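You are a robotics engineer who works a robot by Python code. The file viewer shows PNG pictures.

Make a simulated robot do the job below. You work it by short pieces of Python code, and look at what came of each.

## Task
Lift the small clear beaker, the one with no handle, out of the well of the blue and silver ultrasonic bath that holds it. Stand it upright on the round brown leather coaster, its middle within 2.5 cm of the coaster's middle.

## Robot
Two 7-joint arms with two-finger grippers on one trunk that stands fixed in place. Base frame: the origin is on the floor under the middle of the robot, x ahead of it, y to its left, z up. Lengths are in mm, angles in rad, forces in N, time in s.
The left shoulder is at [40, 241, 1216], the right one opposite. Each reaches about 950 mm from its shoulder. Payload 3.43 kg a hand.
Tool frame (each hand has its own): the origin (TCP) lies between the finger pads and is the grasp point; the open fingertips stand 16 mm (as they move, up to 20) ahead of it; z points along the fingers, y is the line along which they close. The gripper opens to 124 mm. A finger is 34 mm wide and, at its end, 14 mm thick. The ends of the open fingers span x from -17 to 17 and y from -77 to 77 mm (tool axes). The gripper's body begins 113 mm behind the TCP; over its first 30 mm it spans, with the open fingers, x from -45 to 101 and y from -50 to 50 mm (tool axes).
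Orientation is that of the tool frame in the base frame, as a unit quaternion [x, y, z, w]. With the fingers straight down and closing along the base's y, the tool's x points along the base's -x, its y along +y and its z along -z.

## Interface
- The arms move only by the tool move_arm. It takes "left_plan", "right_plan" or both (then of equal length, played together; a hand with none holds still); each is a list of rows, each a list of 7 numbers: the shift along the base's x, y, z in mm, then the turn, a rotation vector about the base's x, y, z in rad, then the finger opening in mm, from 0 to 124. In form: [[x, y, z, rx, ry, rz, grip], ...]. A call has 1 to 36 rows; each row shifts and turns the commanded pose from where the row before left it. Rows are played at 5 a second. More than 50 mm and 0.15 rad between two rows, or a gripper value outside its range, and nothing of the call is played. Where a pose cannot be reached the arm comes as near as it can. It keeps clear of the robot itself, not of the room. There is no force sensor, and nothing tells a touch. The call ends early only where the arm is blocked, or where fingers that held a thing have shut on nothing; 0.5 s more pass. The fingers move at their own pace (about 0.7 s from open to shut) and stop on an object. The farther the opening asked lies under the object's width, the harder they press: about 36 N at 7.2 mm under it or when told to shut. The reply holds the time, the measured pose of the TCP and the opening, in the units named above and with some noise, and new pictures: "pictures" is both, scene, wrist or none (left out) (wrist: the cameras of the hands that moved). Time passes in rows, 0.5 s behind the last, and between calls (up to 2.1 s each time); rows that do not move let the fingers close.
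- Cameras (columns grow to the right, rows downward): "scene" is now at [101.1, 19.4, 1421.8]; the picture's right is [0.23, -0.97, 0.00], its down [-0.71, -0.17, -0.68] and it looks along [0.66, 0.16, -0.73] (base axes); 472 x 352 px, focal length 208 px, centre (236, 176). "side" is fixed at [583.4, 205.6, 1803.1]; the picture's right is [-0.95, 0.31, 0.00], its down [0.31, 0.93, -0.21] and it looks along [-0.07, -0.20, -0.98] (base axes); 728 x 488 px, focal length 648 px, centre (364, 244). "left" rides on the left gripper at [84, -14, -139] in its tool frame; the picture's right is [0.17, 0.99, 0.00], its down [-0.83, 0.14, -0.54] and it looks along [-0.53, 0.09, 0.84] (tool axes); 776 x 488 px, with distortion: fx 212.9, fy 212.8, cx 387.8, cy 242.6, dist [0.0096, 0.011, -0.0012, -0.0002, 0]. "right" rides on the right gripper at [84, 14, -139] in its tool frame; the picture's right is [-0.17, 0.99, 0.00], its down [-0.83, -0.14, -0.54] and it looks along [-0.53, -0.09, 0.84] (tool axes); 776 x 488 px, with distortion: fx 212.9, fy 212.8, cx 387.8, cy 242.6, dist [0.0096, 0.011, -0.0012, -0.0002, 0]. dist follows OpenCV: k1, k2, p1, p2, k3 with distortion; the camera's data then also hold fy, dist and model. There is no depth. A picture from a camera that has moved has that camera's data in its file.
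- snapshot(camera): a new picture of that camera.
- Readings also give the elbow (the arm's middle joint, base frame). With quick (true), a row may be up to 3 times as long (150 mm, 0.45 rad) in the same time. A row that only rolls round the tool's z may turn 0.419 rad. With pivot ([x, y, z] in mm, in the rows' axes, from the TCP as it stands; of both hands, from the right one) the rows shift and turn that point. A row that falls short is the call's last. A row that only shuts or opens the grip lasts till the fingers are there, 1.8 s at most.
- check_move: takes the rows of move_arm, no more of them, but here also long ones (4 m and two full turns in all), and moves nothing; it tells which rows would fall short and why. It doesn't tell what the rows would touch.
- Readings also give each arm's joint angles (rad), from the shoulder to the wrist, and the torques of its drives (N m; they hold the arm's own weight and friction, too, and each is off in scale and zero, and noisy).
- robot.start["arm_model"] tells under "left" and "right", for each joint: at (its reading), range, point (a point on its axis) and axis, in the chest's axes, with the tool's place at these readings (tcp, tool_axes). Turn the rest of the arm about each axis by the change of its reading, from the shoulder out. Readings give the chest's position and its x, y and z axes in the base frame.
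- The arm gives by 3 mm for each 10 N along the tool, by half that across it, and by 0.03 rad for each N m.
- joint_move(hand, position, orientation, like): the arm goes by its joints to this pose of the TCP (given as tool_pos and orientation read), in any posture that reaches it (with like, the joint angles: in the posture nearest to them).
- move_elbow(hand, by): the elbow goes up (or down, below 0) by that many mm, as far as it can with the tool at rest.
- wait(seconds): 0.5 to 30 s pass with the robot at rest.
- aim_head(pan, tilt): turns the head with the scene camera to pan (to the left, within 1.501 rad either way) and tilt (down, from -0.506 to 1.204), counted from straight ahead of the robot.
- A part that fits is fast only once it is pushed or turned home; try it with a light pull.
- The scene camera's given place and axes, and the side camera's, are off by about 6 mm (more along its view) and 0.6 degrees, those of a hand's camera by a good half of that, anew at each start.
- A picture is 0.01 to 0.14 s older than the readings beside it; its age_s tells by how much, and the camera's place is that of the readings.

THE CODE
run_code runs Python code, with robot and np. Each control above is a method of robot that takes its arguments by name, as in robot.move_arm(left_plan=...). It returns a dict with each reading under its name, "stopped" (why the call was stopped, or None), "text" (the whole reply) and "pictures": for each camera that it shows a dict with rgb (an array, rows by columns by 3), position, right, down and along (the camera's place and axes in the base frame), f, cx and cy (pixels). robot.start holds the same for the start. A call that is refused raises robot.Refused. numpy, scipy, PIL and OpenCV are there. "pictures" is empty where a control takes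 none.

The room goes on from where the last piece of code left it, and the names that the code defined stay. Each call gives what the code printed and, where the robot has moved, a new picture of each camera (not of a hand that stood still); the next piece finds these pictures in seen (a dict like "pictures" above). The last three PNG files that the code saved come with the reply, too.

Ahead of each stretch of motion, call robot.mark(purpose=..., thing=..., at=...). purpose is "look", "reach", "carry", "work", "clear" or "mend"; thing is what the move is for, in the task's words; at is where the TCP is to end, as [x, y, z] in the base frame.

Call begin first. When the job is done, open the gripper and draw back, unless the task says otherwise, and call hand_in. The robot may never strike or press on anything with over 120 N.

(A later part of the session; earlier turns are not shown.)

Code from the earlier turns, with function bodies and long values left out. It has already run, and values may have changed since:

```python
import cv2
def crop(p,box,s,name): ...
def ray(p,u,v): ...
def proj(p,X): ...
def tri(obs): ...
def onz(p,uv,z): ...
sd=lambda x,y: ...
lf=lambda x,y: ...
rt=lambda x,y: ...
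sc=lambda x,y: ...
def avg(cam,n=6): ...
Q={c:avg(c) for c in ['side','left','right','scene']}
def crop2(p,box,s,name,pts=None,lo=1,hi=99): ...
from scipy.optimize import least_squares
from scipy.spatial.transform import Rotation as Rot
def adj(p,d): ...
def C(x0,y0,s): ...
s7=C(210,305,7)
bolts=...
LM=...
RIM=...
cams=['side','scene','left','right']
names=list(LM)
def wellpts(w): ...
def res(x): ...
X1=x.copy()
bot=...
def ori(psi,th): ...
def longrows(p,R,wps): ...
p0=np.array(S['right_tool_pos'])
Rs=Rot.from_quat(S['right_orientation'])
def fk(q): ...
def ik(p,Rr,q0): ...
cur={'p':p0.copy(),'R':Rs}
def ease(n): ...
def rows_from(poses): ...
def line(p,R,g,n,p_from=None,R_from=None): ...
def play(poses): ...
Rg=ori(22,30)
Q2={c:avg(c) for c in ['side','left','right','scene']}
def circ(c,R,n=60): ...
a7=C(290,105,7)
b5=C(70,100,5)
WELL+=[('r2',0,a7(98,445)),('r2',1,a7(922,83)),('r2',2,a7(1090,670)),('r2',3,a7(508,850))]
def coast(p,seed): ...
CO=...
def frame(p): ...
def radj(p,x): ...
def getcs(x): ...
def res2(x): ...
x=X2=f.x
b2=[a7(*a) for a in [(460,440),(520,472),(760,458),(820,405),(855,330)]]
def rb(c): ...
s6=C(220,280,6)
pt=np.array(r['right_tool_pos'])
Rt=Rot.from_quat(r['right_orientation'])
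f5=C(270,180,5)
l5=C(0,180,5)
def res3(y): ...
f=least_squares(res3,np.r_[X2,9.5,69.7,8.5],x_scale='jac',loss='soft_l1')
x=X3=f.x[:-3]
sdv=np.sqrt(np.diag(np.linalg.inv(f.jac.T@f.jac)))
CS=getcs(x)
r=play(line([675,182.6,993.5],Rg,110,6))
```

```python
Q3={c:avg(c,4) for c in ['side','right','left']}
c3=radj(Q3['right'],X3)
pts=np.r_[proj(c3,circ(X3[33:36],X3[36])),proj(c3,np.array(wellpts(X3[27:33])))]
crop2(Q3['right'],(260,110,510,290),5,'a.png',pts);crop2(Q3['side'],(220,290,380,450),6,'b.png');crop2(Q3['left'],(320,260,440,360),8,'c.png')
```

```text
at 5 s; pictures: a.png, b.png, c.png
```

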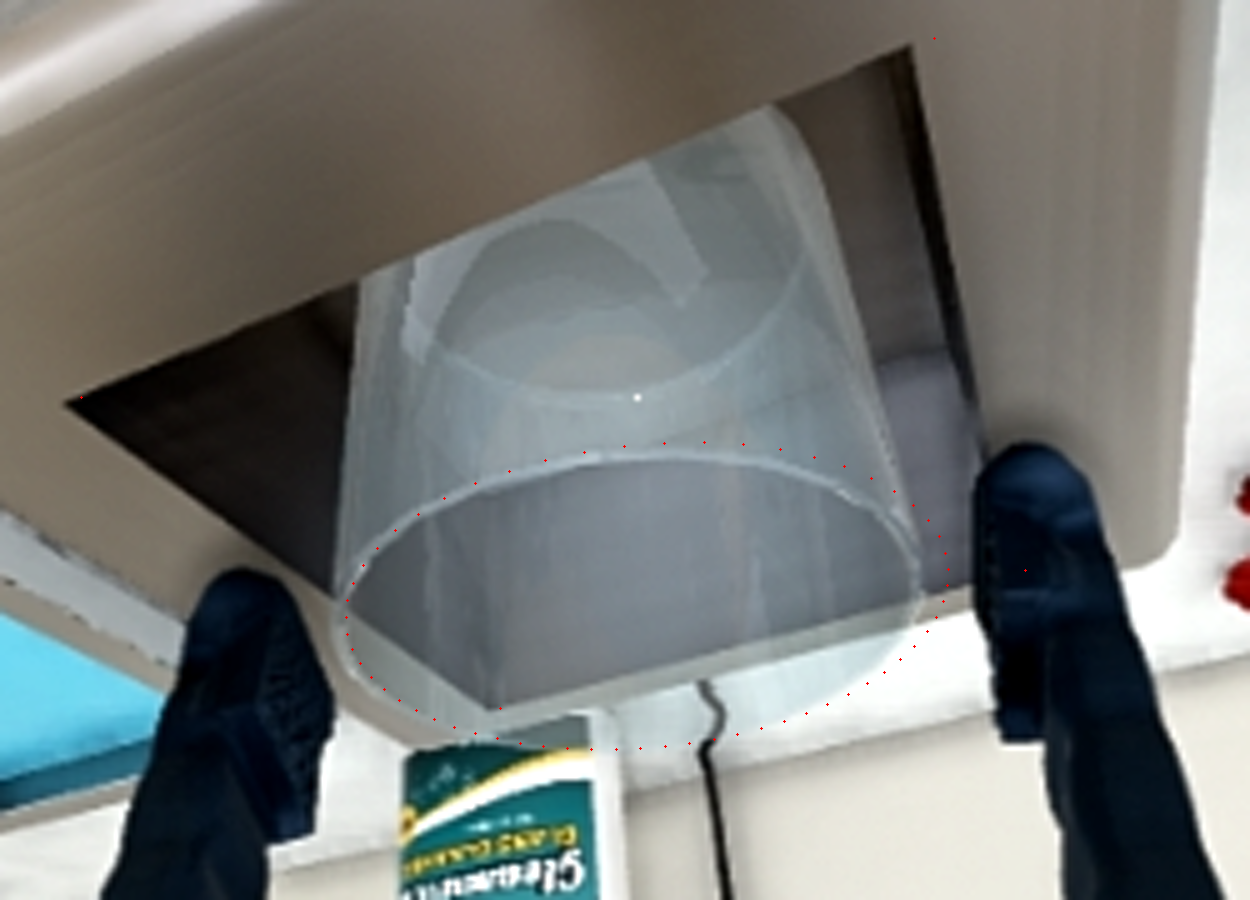

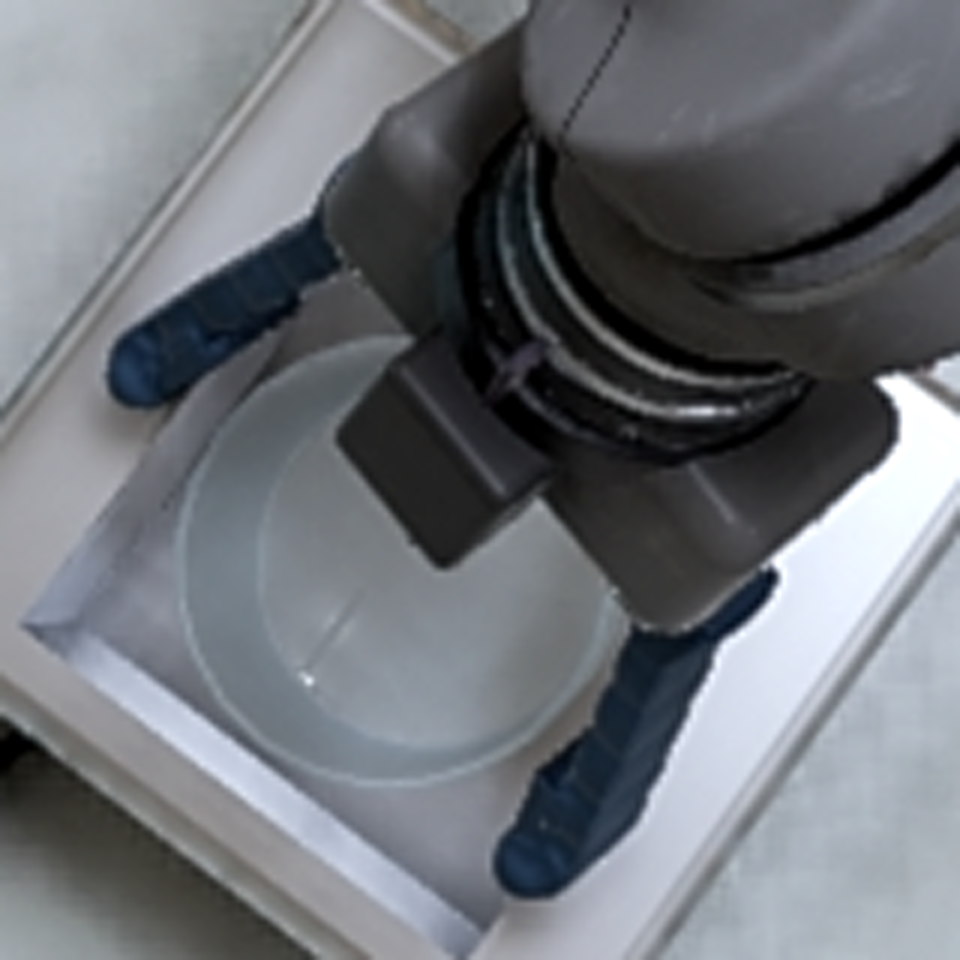

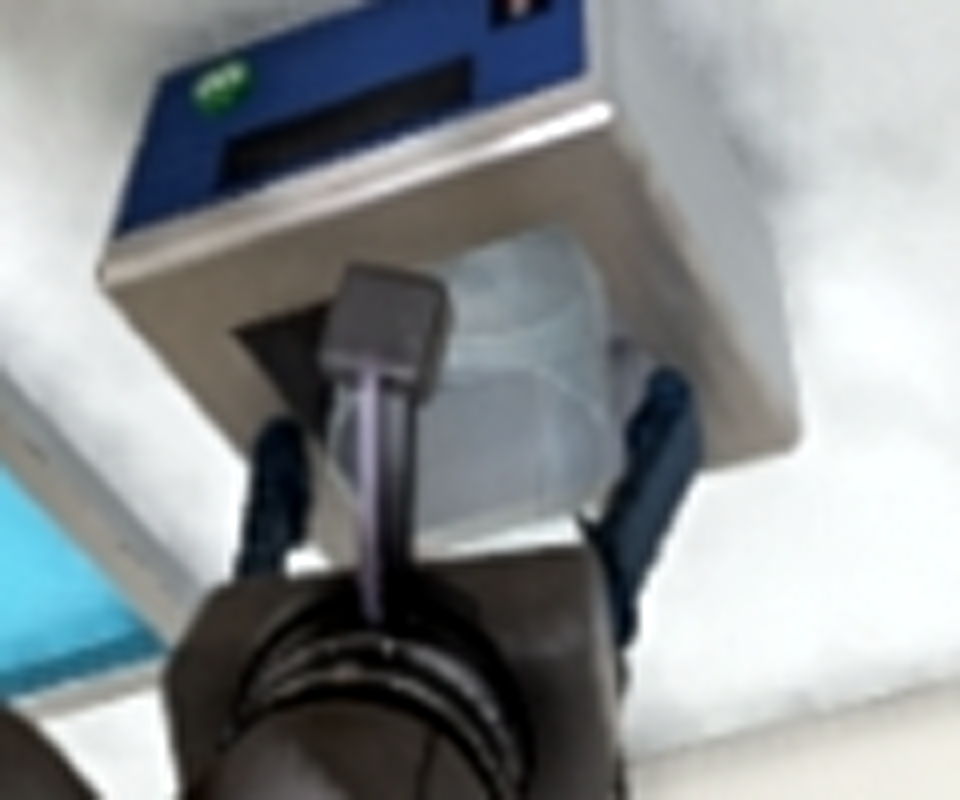

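```python
r=play([(cur['p'],Rg,83)])
Q4={c:avg(c,3) for c in ['side','right']}
crop2(Q4['right'],(260,110,510,290),5,'a.png');crop2(Q4['side'],(220,290,380,450),6,'b.png')
```

```text
None
time_s: 6.0
left_tool_pos: [314.1, 132.7, 1207.1]
left_orientation: [-0.022, 1.0, 0.0, 0.0]
left_width: 123.9
left_joint angles: [2.051, 0.696, -1.309, 2.187, -1.728, 2.239, -2.286]
left_joint torques: [13.51, -1.64, 6.49, -4.95, -0.03, 0.03, -0.05]
left_elbow: [305.3, 454.2, 1362.9]
right_tool_pos: [675.6, 182.1, 993.6]
right_orientation: [-0.186, 0.948, 0.048, 0.254]
right_width: 90.6
right_joint angles: [1.606, -0.154, -1.663, 1.002, -2.264, 1.353, -2.66]
right_joint torques: [23.45, -0.22, 7.01, -1.55, -0.31, -0.29, 0.01]
right_elbow: [395.0, -154.2, 1226.4]
right joints allow a turn about the tool's z of: [5.934, -0.349]
chest position: [0.5, 0.0, 1215.3]
chest axes: [[1.0, 0.0, 0.0], [0.0, 1.0, 0.0], [0.0, 0.0, 1.0]]
head pan, tilt: [0.236, 0.824]
at 6 s; pictures: scene, right, side, a.png, b.png
```

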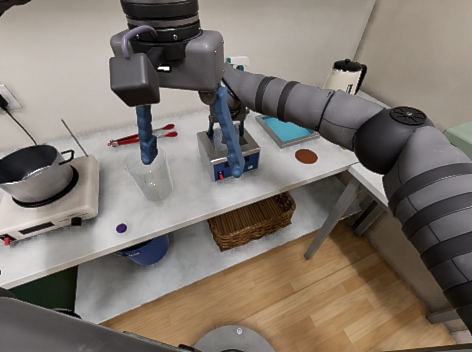

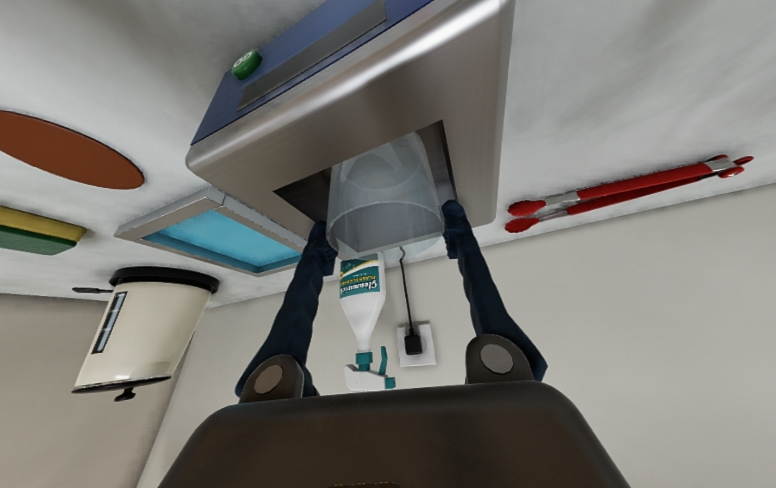

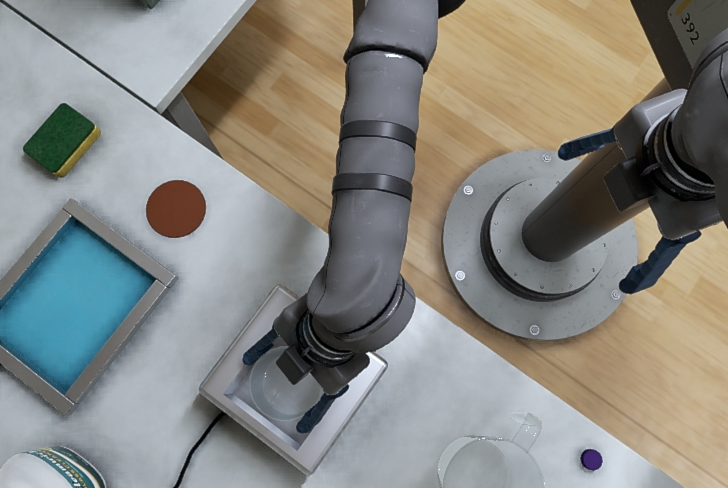

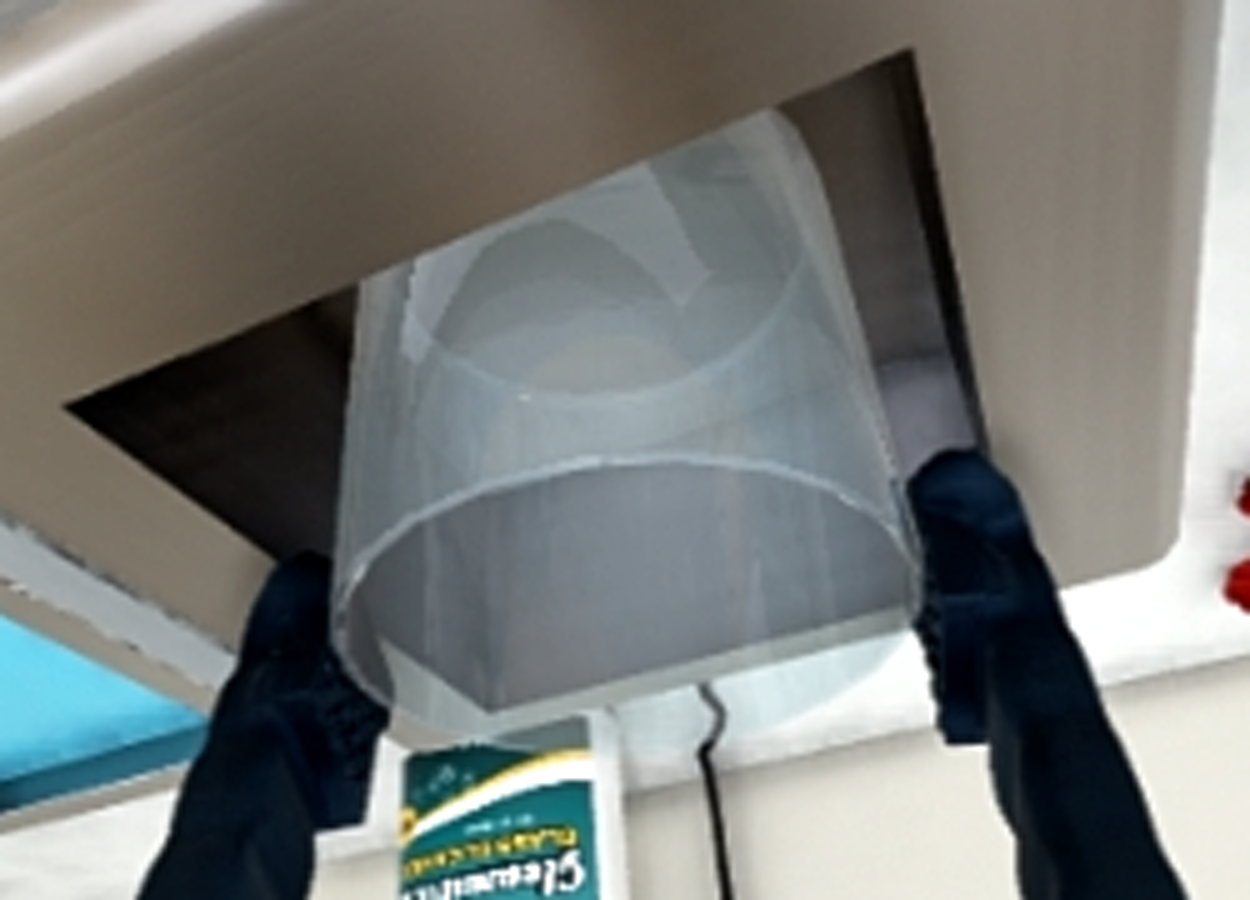

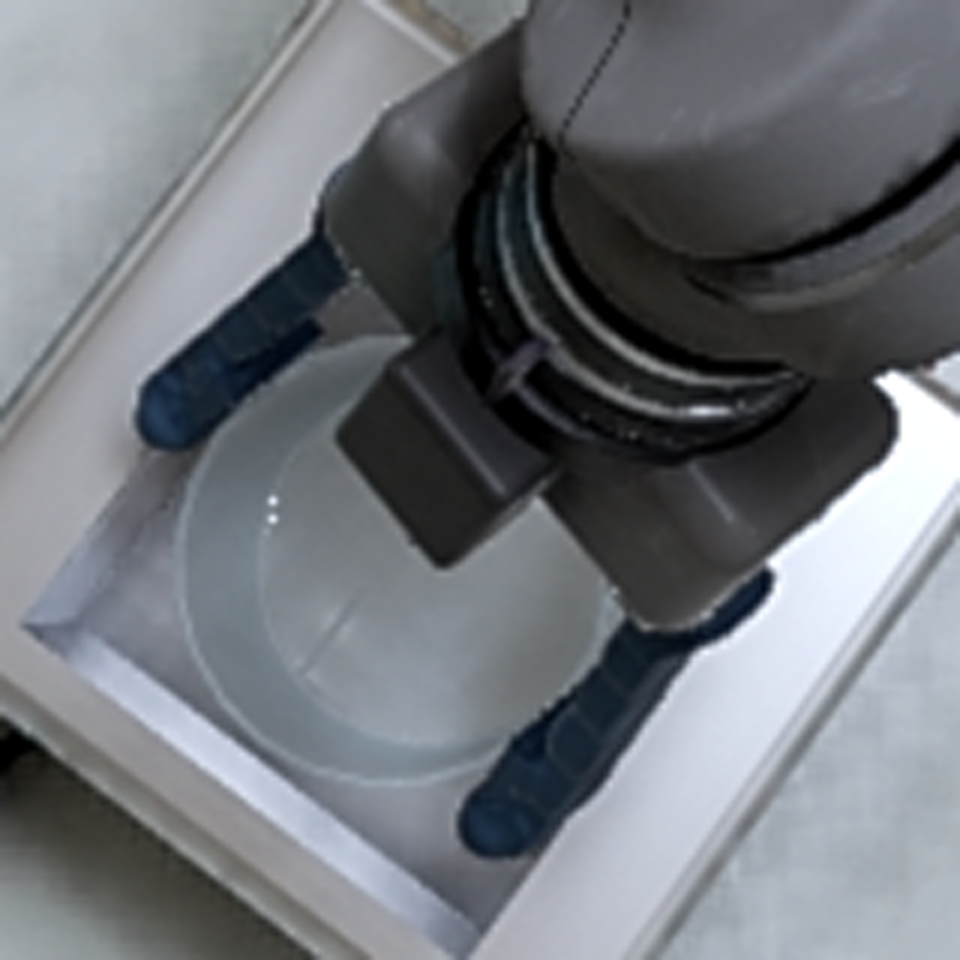

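```python
robot.mark(purpose='carry',thing='small clear beaker',at=[675,182.6,1083])
r=play(line([675,182.6,1083],Rg,83,8))
Q5={c:avg(c,3) for c in ['side','right','left']}
crop2(Q5['right'],(260,110,510,290),5,'a.png');crop2(Q5['left'],(320,260,440,370),8,'b.png')
```

```text
None
time_s: 8.1
left_tool_pos: [314.1, 132.7, 1207.1]
left_orientation: [-0.022, 1.0, 0.0, 0.0]
left_width: 123.9
left_joint angles: [2.051, 0.696, -1.309, 2.187, -1.728, 2.239, -2.286]
left_joint torques: [13.28, -1.7, 6.29, -4.9, -0.05, 0.03, 0.03]
left_elbow: [305.3, 454.2, 1362.9]
right_tool_pos: [672.6, 181.6, 1083.3]
right_orientation: [-0.185, 0.948, 0.048, 0.254]
right_width: 90.6
right_joint angles: [1.754, -0.159, -1.625, 0.976, -2.166, 1.457, -2.754]
right_joint torques: [24.58, 1.46, 7.34, -2.87, -0.2, -0.4, -0.04]
right_elbow: [391.0, -152.0, 1279.2]
right joints allow a turn about the tool's z of: [5.934, -0.175]
chest position: [0.6, 0.0, 1215.3]
chest axes: [[1.0, 0.0, -0.0001], [0.0, 1.0, 0.0], [0.0001, 0.0, 1.0]]
head pan, tilt: [0.236, 0.824]
at 8 s; pictures: scene, right, side, a.png, b.png
```

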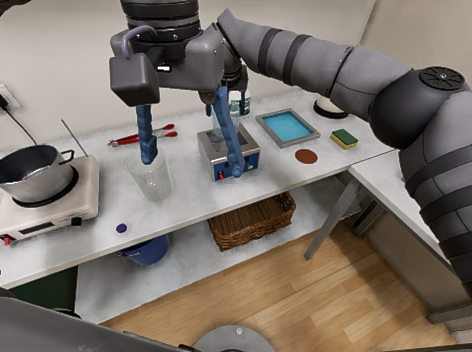

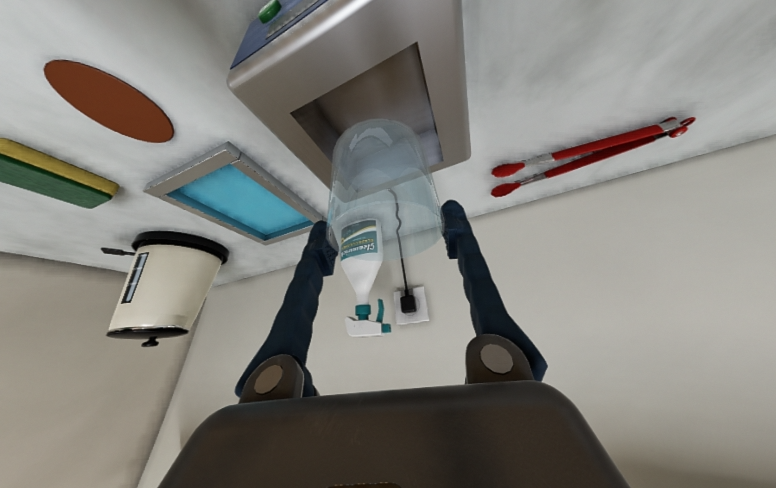

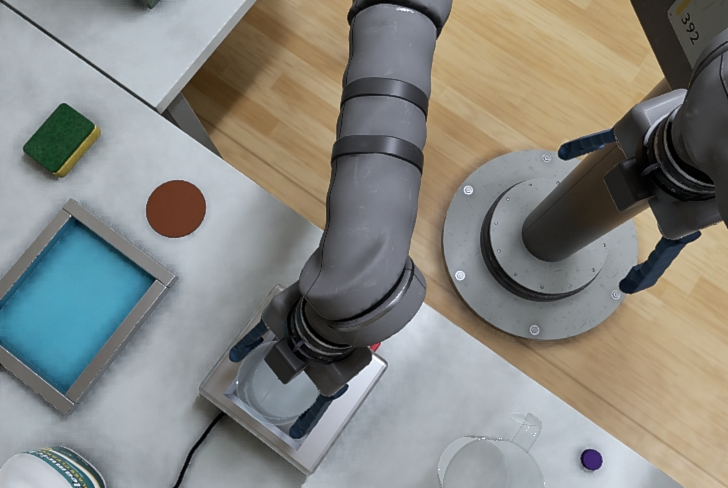

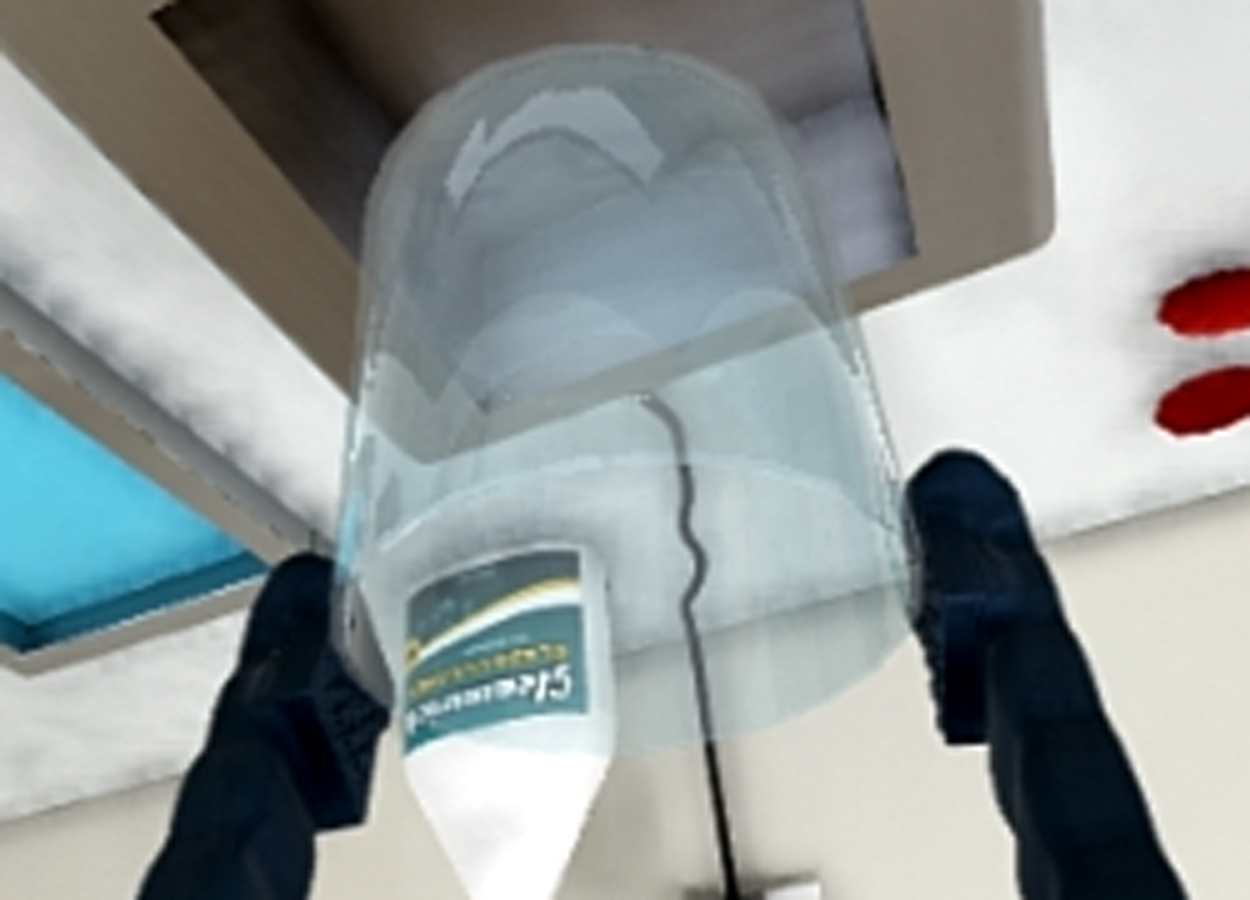

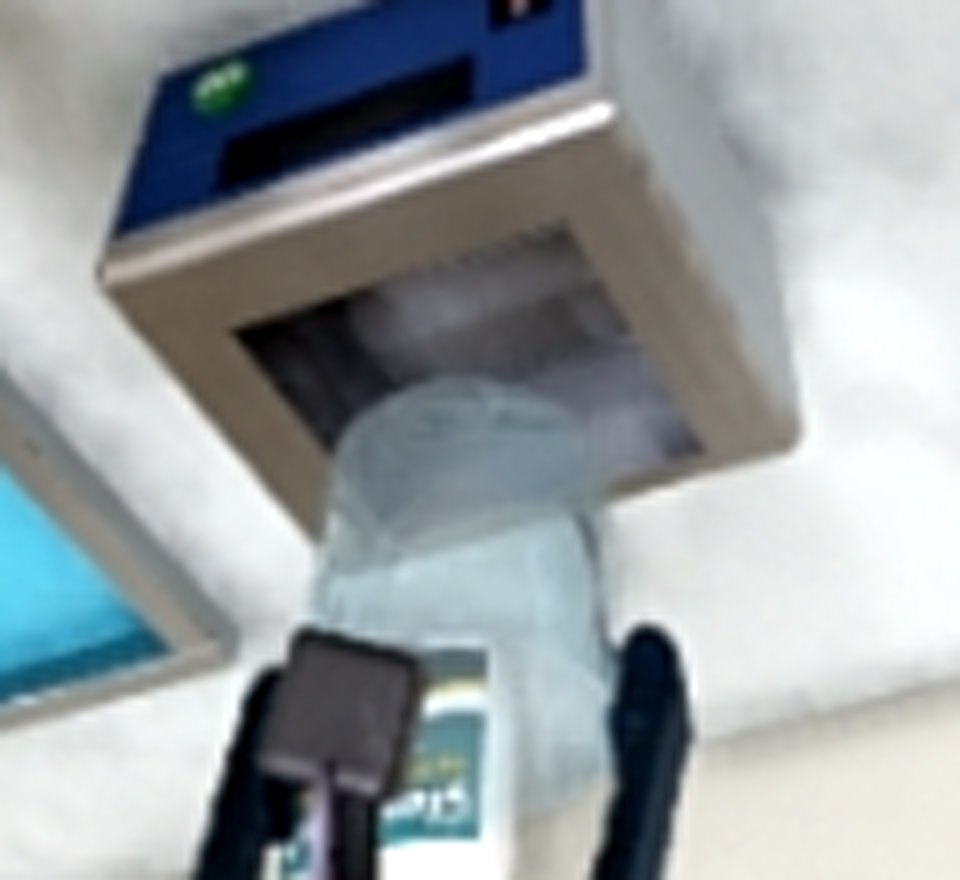

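```python
a=cur['p'].copy();b=np.array([774,-117.7,969.]);Rp=ori(10,30)
ss=np.linspace(0,1,400)
sm=lambda t:(lambda u:u*u*(3-2*u))(np.clip(t,0,1))
hh=np.sin(ss*np.pi/2);vv=np.clip((ss-0.33)/0.67,0,1)**1.8
path=np.c_[a[0]+hh*(b[0]-a[0]),a[1]+hh*(b[1]-a[1]),a[2]+vv*(b[2]-a[2])]
L=np.r_[0,np.cumsum(np.linalg.norm(np.diff(path,axis=0),axis=1))];L/=L[-1]
poses=[(np.array([np.interp(e,L,path[:,k]) for k in range(3)]),ori(22-12*np.interp(e,L,hh),30),83) for e in ease(17)]
robot.mark(purpose='carry',thing='small clear beaker',at=[774,-117.7,947])
r=play(poses)
Q6={c:avg(c,4) for c in ['side','right','scene']}
crop2(Q6['right'],(270,80,500,280),5,'a.png');crop2(Q6['side'],(100,140,240,280),7,'b.png');crop2(Q6['scene'],(270,100,350,180),11,'c.png')
```

```text
None
time_s: 11.9
left_tool_pos: [314.1, 132.7, 1207.2]
left_orientation: [-0.022, 1.0, 0.0, 0.0]
left_width: 123.9
left_joint angles: [2.051, 0.696, -1.309, 2.187, -1.728, 2.239, -2.286]
left_joint torques: [13.15, -2.04, 6.67, -4.81, 0.0, 0.01, 0.07]
left_elbow: [305.3, 454.2, 1362.9]
right_tool_pos: [772.2, -118.3, 970.6]
right_orientation: [-0.084, 0.962, 0.022, 0.259]
right_width: 90.6
right_joint angles: [1.562, 0.377, -1.658, 1.148, -2.218, 1.25, -2.793]
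right_joint torques: [26.14, -1.42, 8.09, -1.66, -0.19, -0.43, 0.02]
right_elbow: [392.2, -348.5, 1211.7]
right joints allow a turn about the tool's z of: [6.109, -0.175]
chest position: [0.6, 0.0, 1215.3]
chest axes: [[1.0, 0.0, -0.0001], [0.0, 1.0, 0.0], [0.0001, 0.0, 1.0]]
head pan, tilt: [0.236, 0.824]
at 12 s; pictures: scene, right, side, a.png, b.png, c.png
```

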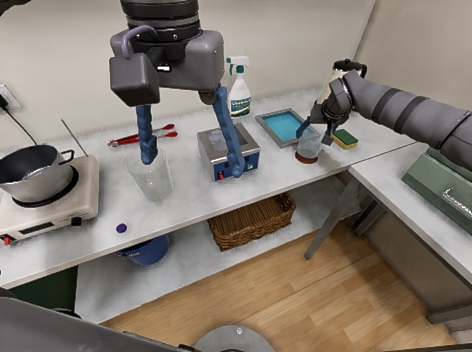

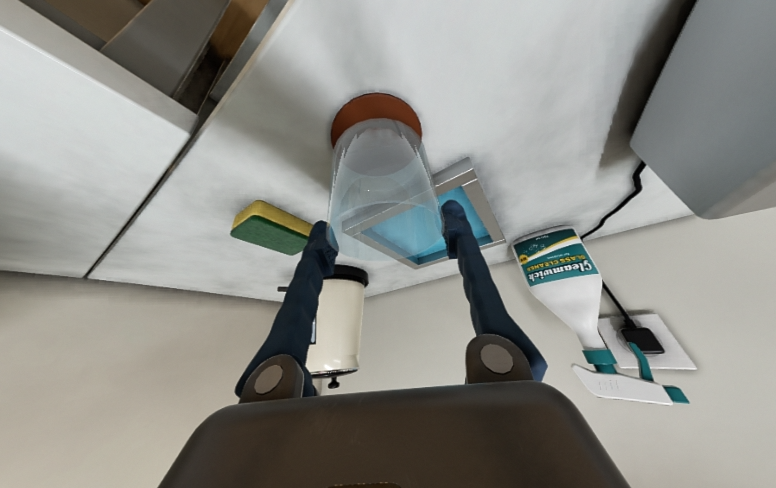

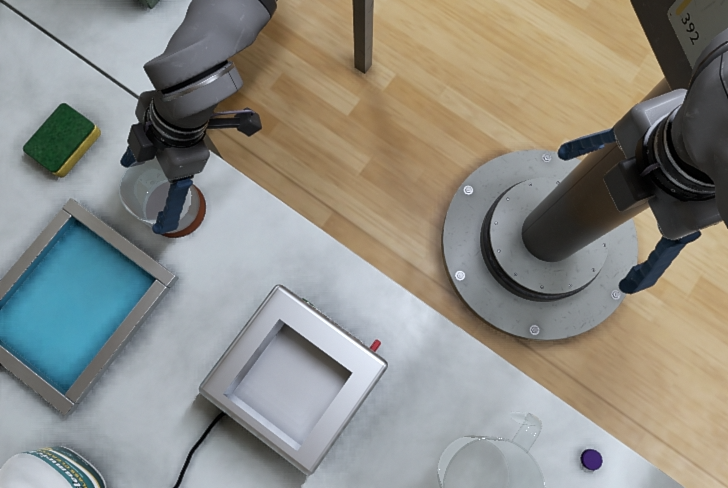

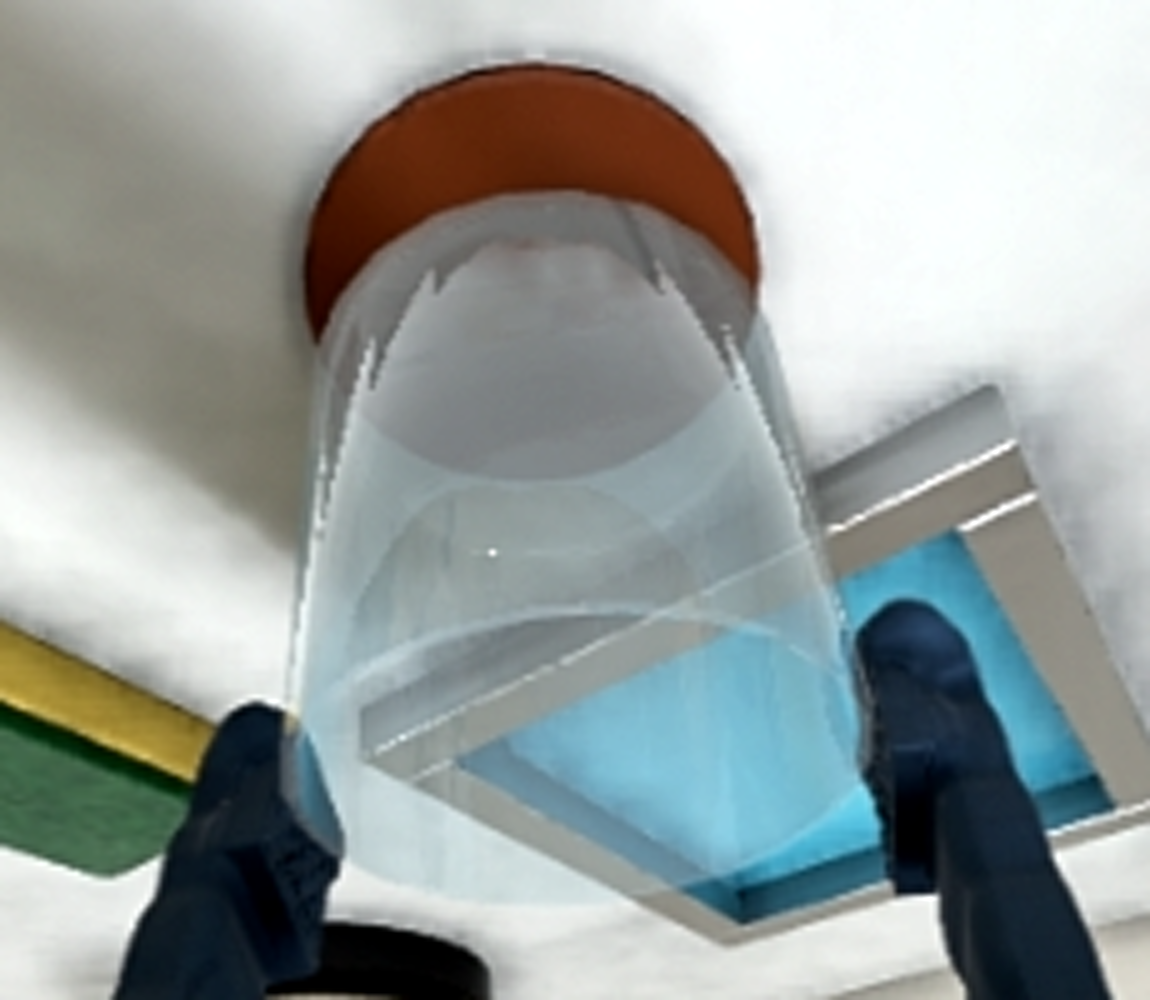

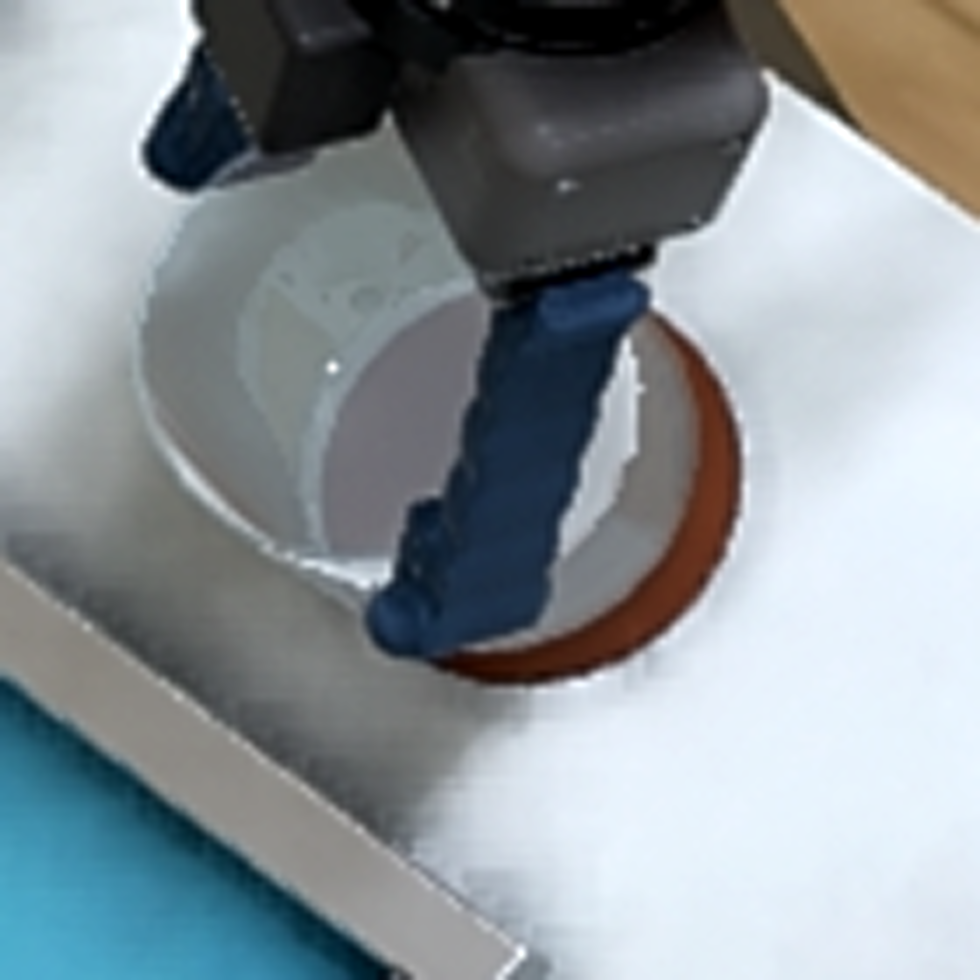

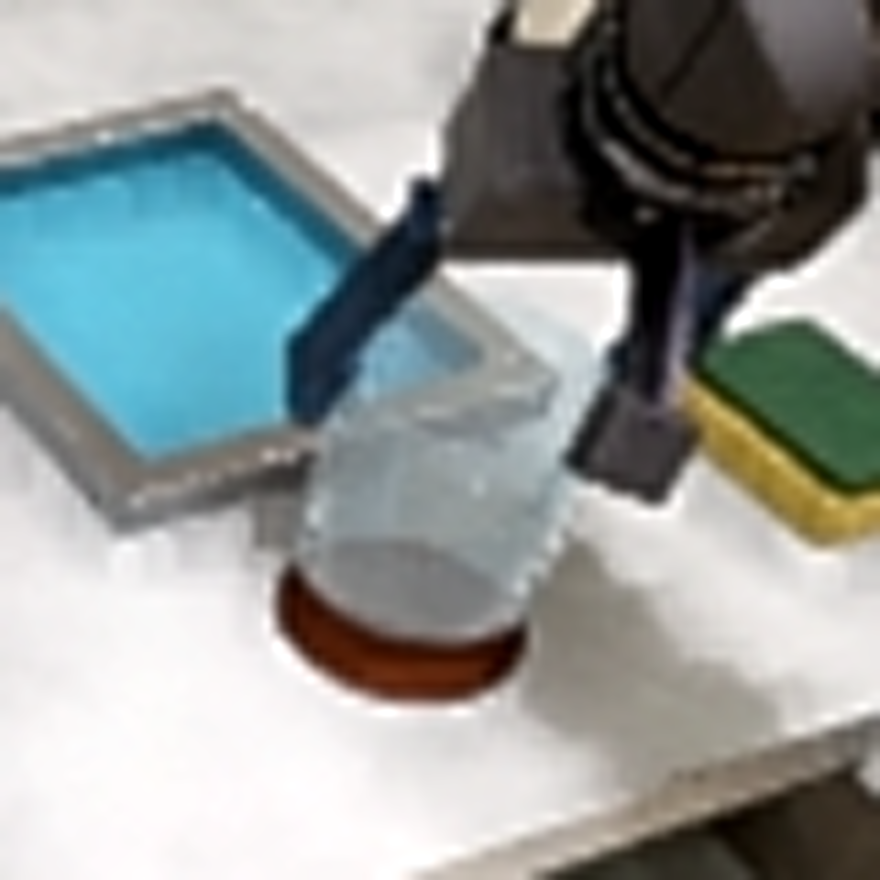

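```python
CS['r6']=radj(Q6['right'],X3)
g5=C(270,80,5);g7=C(100,140,7);g11=C(270,100,11)
def fitc(obs,c0):
    w={'side':1,'r6':1,'scene':3}
    g=least_squares(lambda c:[(np.linalg.norm(onz(CS[k],uv,c[2])[:2]-c[:2])-c[3])/w.get(k,1) for k,us in obs.items() for uv in us],c0);return g.x,g.fun.std()
co={'r6':[g5(*a) for a in [(305,270),(335,178),(420,96),(540,67),(650,95),(730,172),(760,265),(690,425),(540,480),(400,442)]],'side':CO['side'],'scene':CO['scene']}
bo={'r6':[g5(*a) for a in [(335,303),(385,243),(460,203),(540,190),(620,197),(690,232),(745,288)]],'side':[g7(*a) for a in [(670,345),(695,400),(699,460),(680,530),(635,592),(570,635),(490,652)]],'scene':[g11(*a) for a in [(305,580),(350,622),(430,642),(490,632)]]}
print(fitc(co,[771,-118,860,44]));print(fitc(bo,[771,-118,885,43]))
```

```text
(array([ 771.342, -119.063,  859.366,   44.824]), np.float64(0.5006960086934307))
(array([ 773.128, -118.917,  885.775,   43.675]), np.float64(0.5719112395271388))
at 12 s; pictures: none, as the robot has not moved
```

```python
cur['p']=np.array(r['right_tool_pos']);tg=cur['p']+[-0.5,0,-26.5]
robot.mark(purpose='carry',thing='small clear beaker',at=tg.tolist())
r=play(line(tg,Rp,83,5))
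Q7={c:avg(c,4) for c in ['side','right','scene']}
crop2(Q7['right'],(270,80,500,280),5,'a.png');crop2(Q7['side'],(100,140,240,280),7,'b.png');crop2(Q7['scene'],(270,100,350,180),11,'c.png')
```

```text
None
time_s: 13.2
left_tool_pos: [313.8, 132.6, 1207.2]
left_orientation: [-0.022, 1.0, 0.0, 0.0]
left_width: 123.9
left_joint angles: [2.051, 0.696, -1.309, 2.187, -1.728, 2.239, -2.286]
left_joint torques: [13.06, -1.7, 6.77, -4.71, -0.02, -0.01, 0.03]
left_elbow: [305.3, 454.2, 1362.9]
right_tool_pos: [772.6, -119.9, 948.3]
right_orientation: [-0.084, 0.962, 0.02, 0.261]
right_width: 90.6
right_joint angles: [1.529, 0.375, -1.665, 1.143, -2.234, 1.213, -2.768]
right_joint torques: [21.19, -1.53, 5.04, 0.09, 0.63, 0.24, 0.11]
right_elbow: [391.2, -348.5, 1196.7]
right joints allow a turn about the tool's z of: [6.109, -0.349]
chest position: [0.2, 0.0, 1215.3]
chest axes: [[1.0, -0.0001, 0.0003], [0.0001, 1.0, 0.0], [-0.0003, 0.0, 1.0]]
head pan, tilt: [0.236, 0.824]
at 13 s; pictures: scene, right, side, a.png, b.png, c.png
```

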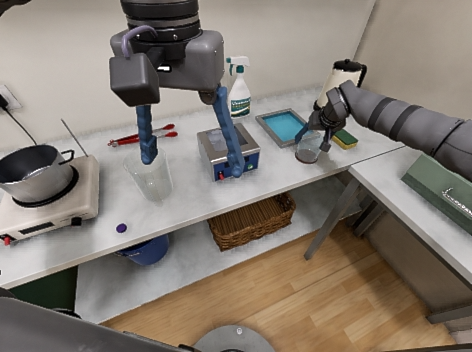

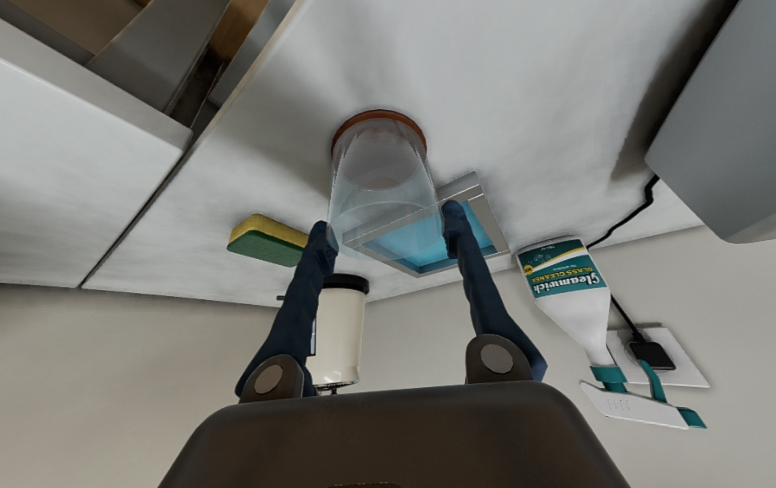

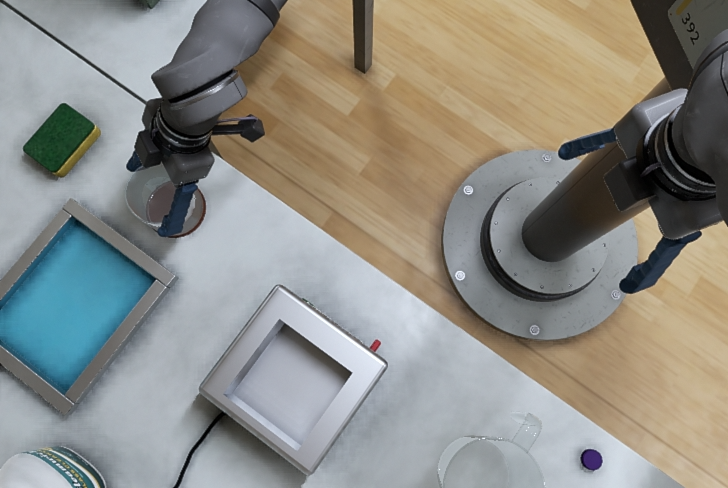

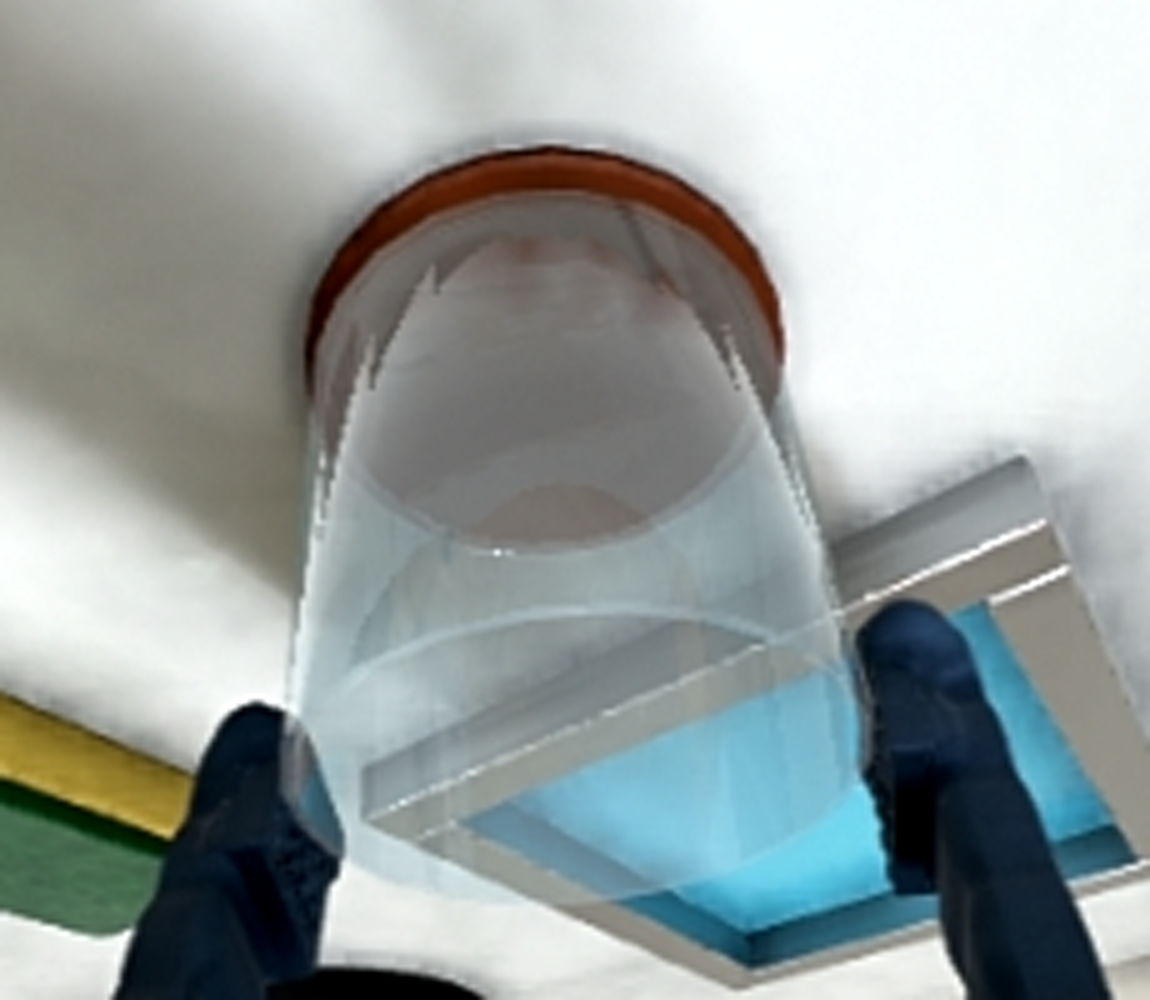

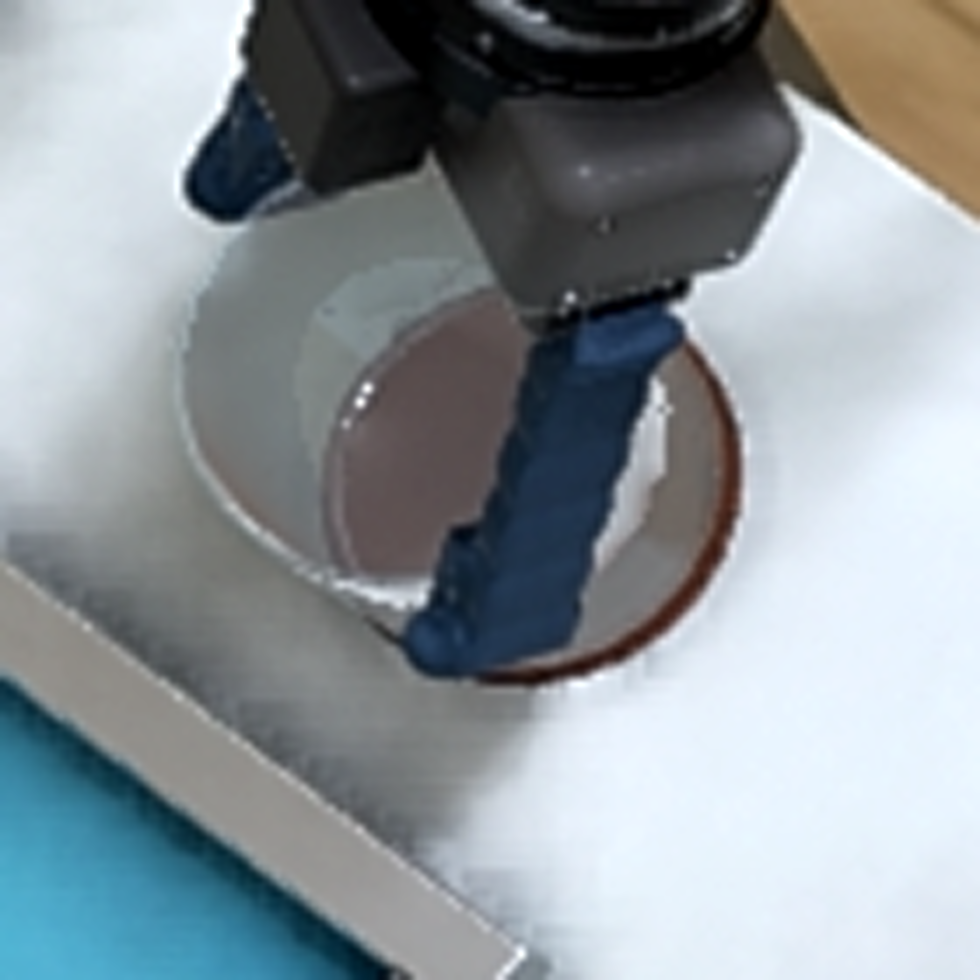

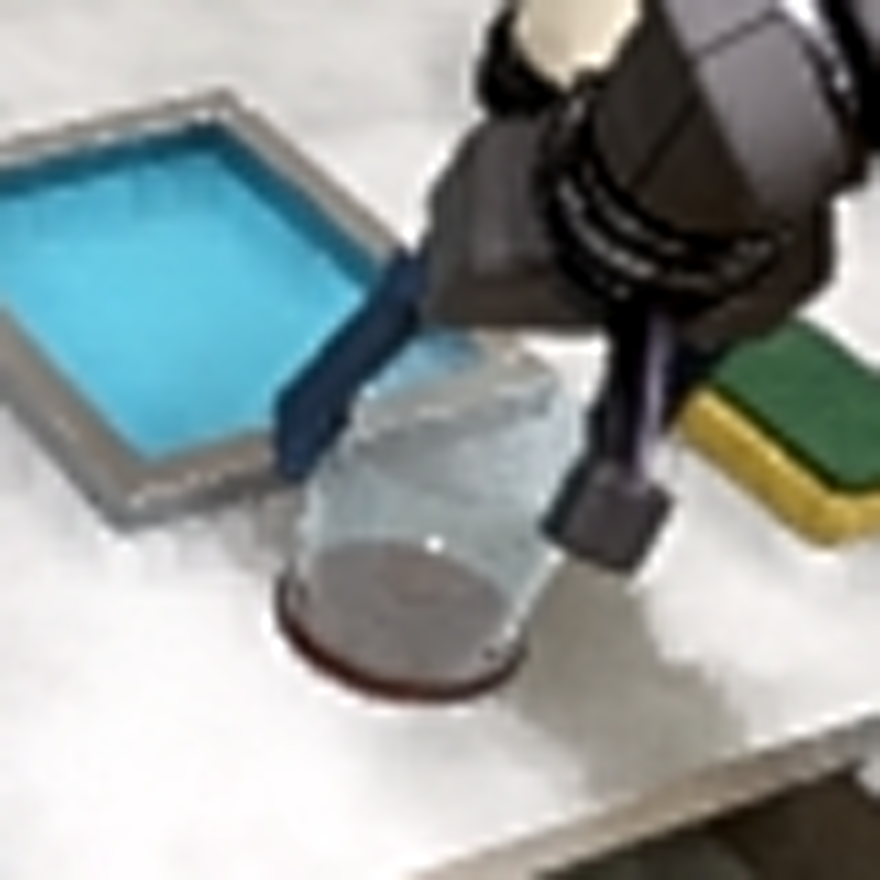

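```python
up=cur['p']-150*Rp.apply([0,0,1])
robot.mark(purpose='clear',thing='small clear beaker',at=up.tolist())
r=play([(cur['p'],Rp,124)]+line(up,Rp,124,8))
Q8={c:avg(c,4) for c in ['side','right','scene']}
crop2(Q8['right'],(310,120,450,250),7,'a.png');crop2(Q8['side'],(100,140,240,280),7,'b.png');crop(Q8['scene'],(170,90,350,210),6,'c.png')
```

```text
None
time_s: 16.1
left_tool_pos: [314.0, 132.7, 1207.2]
left_orientation: [-0.022, 1.0, 0.0, 0.0]
left_width: 123.9
left_joint angles: [2.051, 0.696, -1.309, 2.187, -1.728, 2.239, -2.286]
left_joint torques: [14.11, -2.3, 6.44, -4.96, -0.09, 0.08, 0.03]
left_elbow: [305.3, 454.2, 1362.9]
right_tool_pos: [699.5, -130.6, 1074.8]
right_orientation: [-0.085, 0.962, 0.02, 0.257]
right_width: 124.3
right_joint angles: [1.758, 0.552, -1.655, 1.522, -2.225, 1.468, -2.712]
right_joint torques: [23.47, -1.13, 9.08, -1.96, -0.19, -0.19, -0.1]
right_elbow: [363.9, -407.6, 1273.5]
right joints allow a turn about the tool's z of: [6.109, -0.349]
chest position: [0.4, 0.0, 1215.3]
chest axes: [[1.0, 0.0, 0.0001], [0.0, 1.0, 0.0], [-0.0001, 0.0, 1.0]]
head pan, tilt: [0.236, 0.824]
at 16 s; pictures: scene, right, side, a.png, b.png, c.png
```

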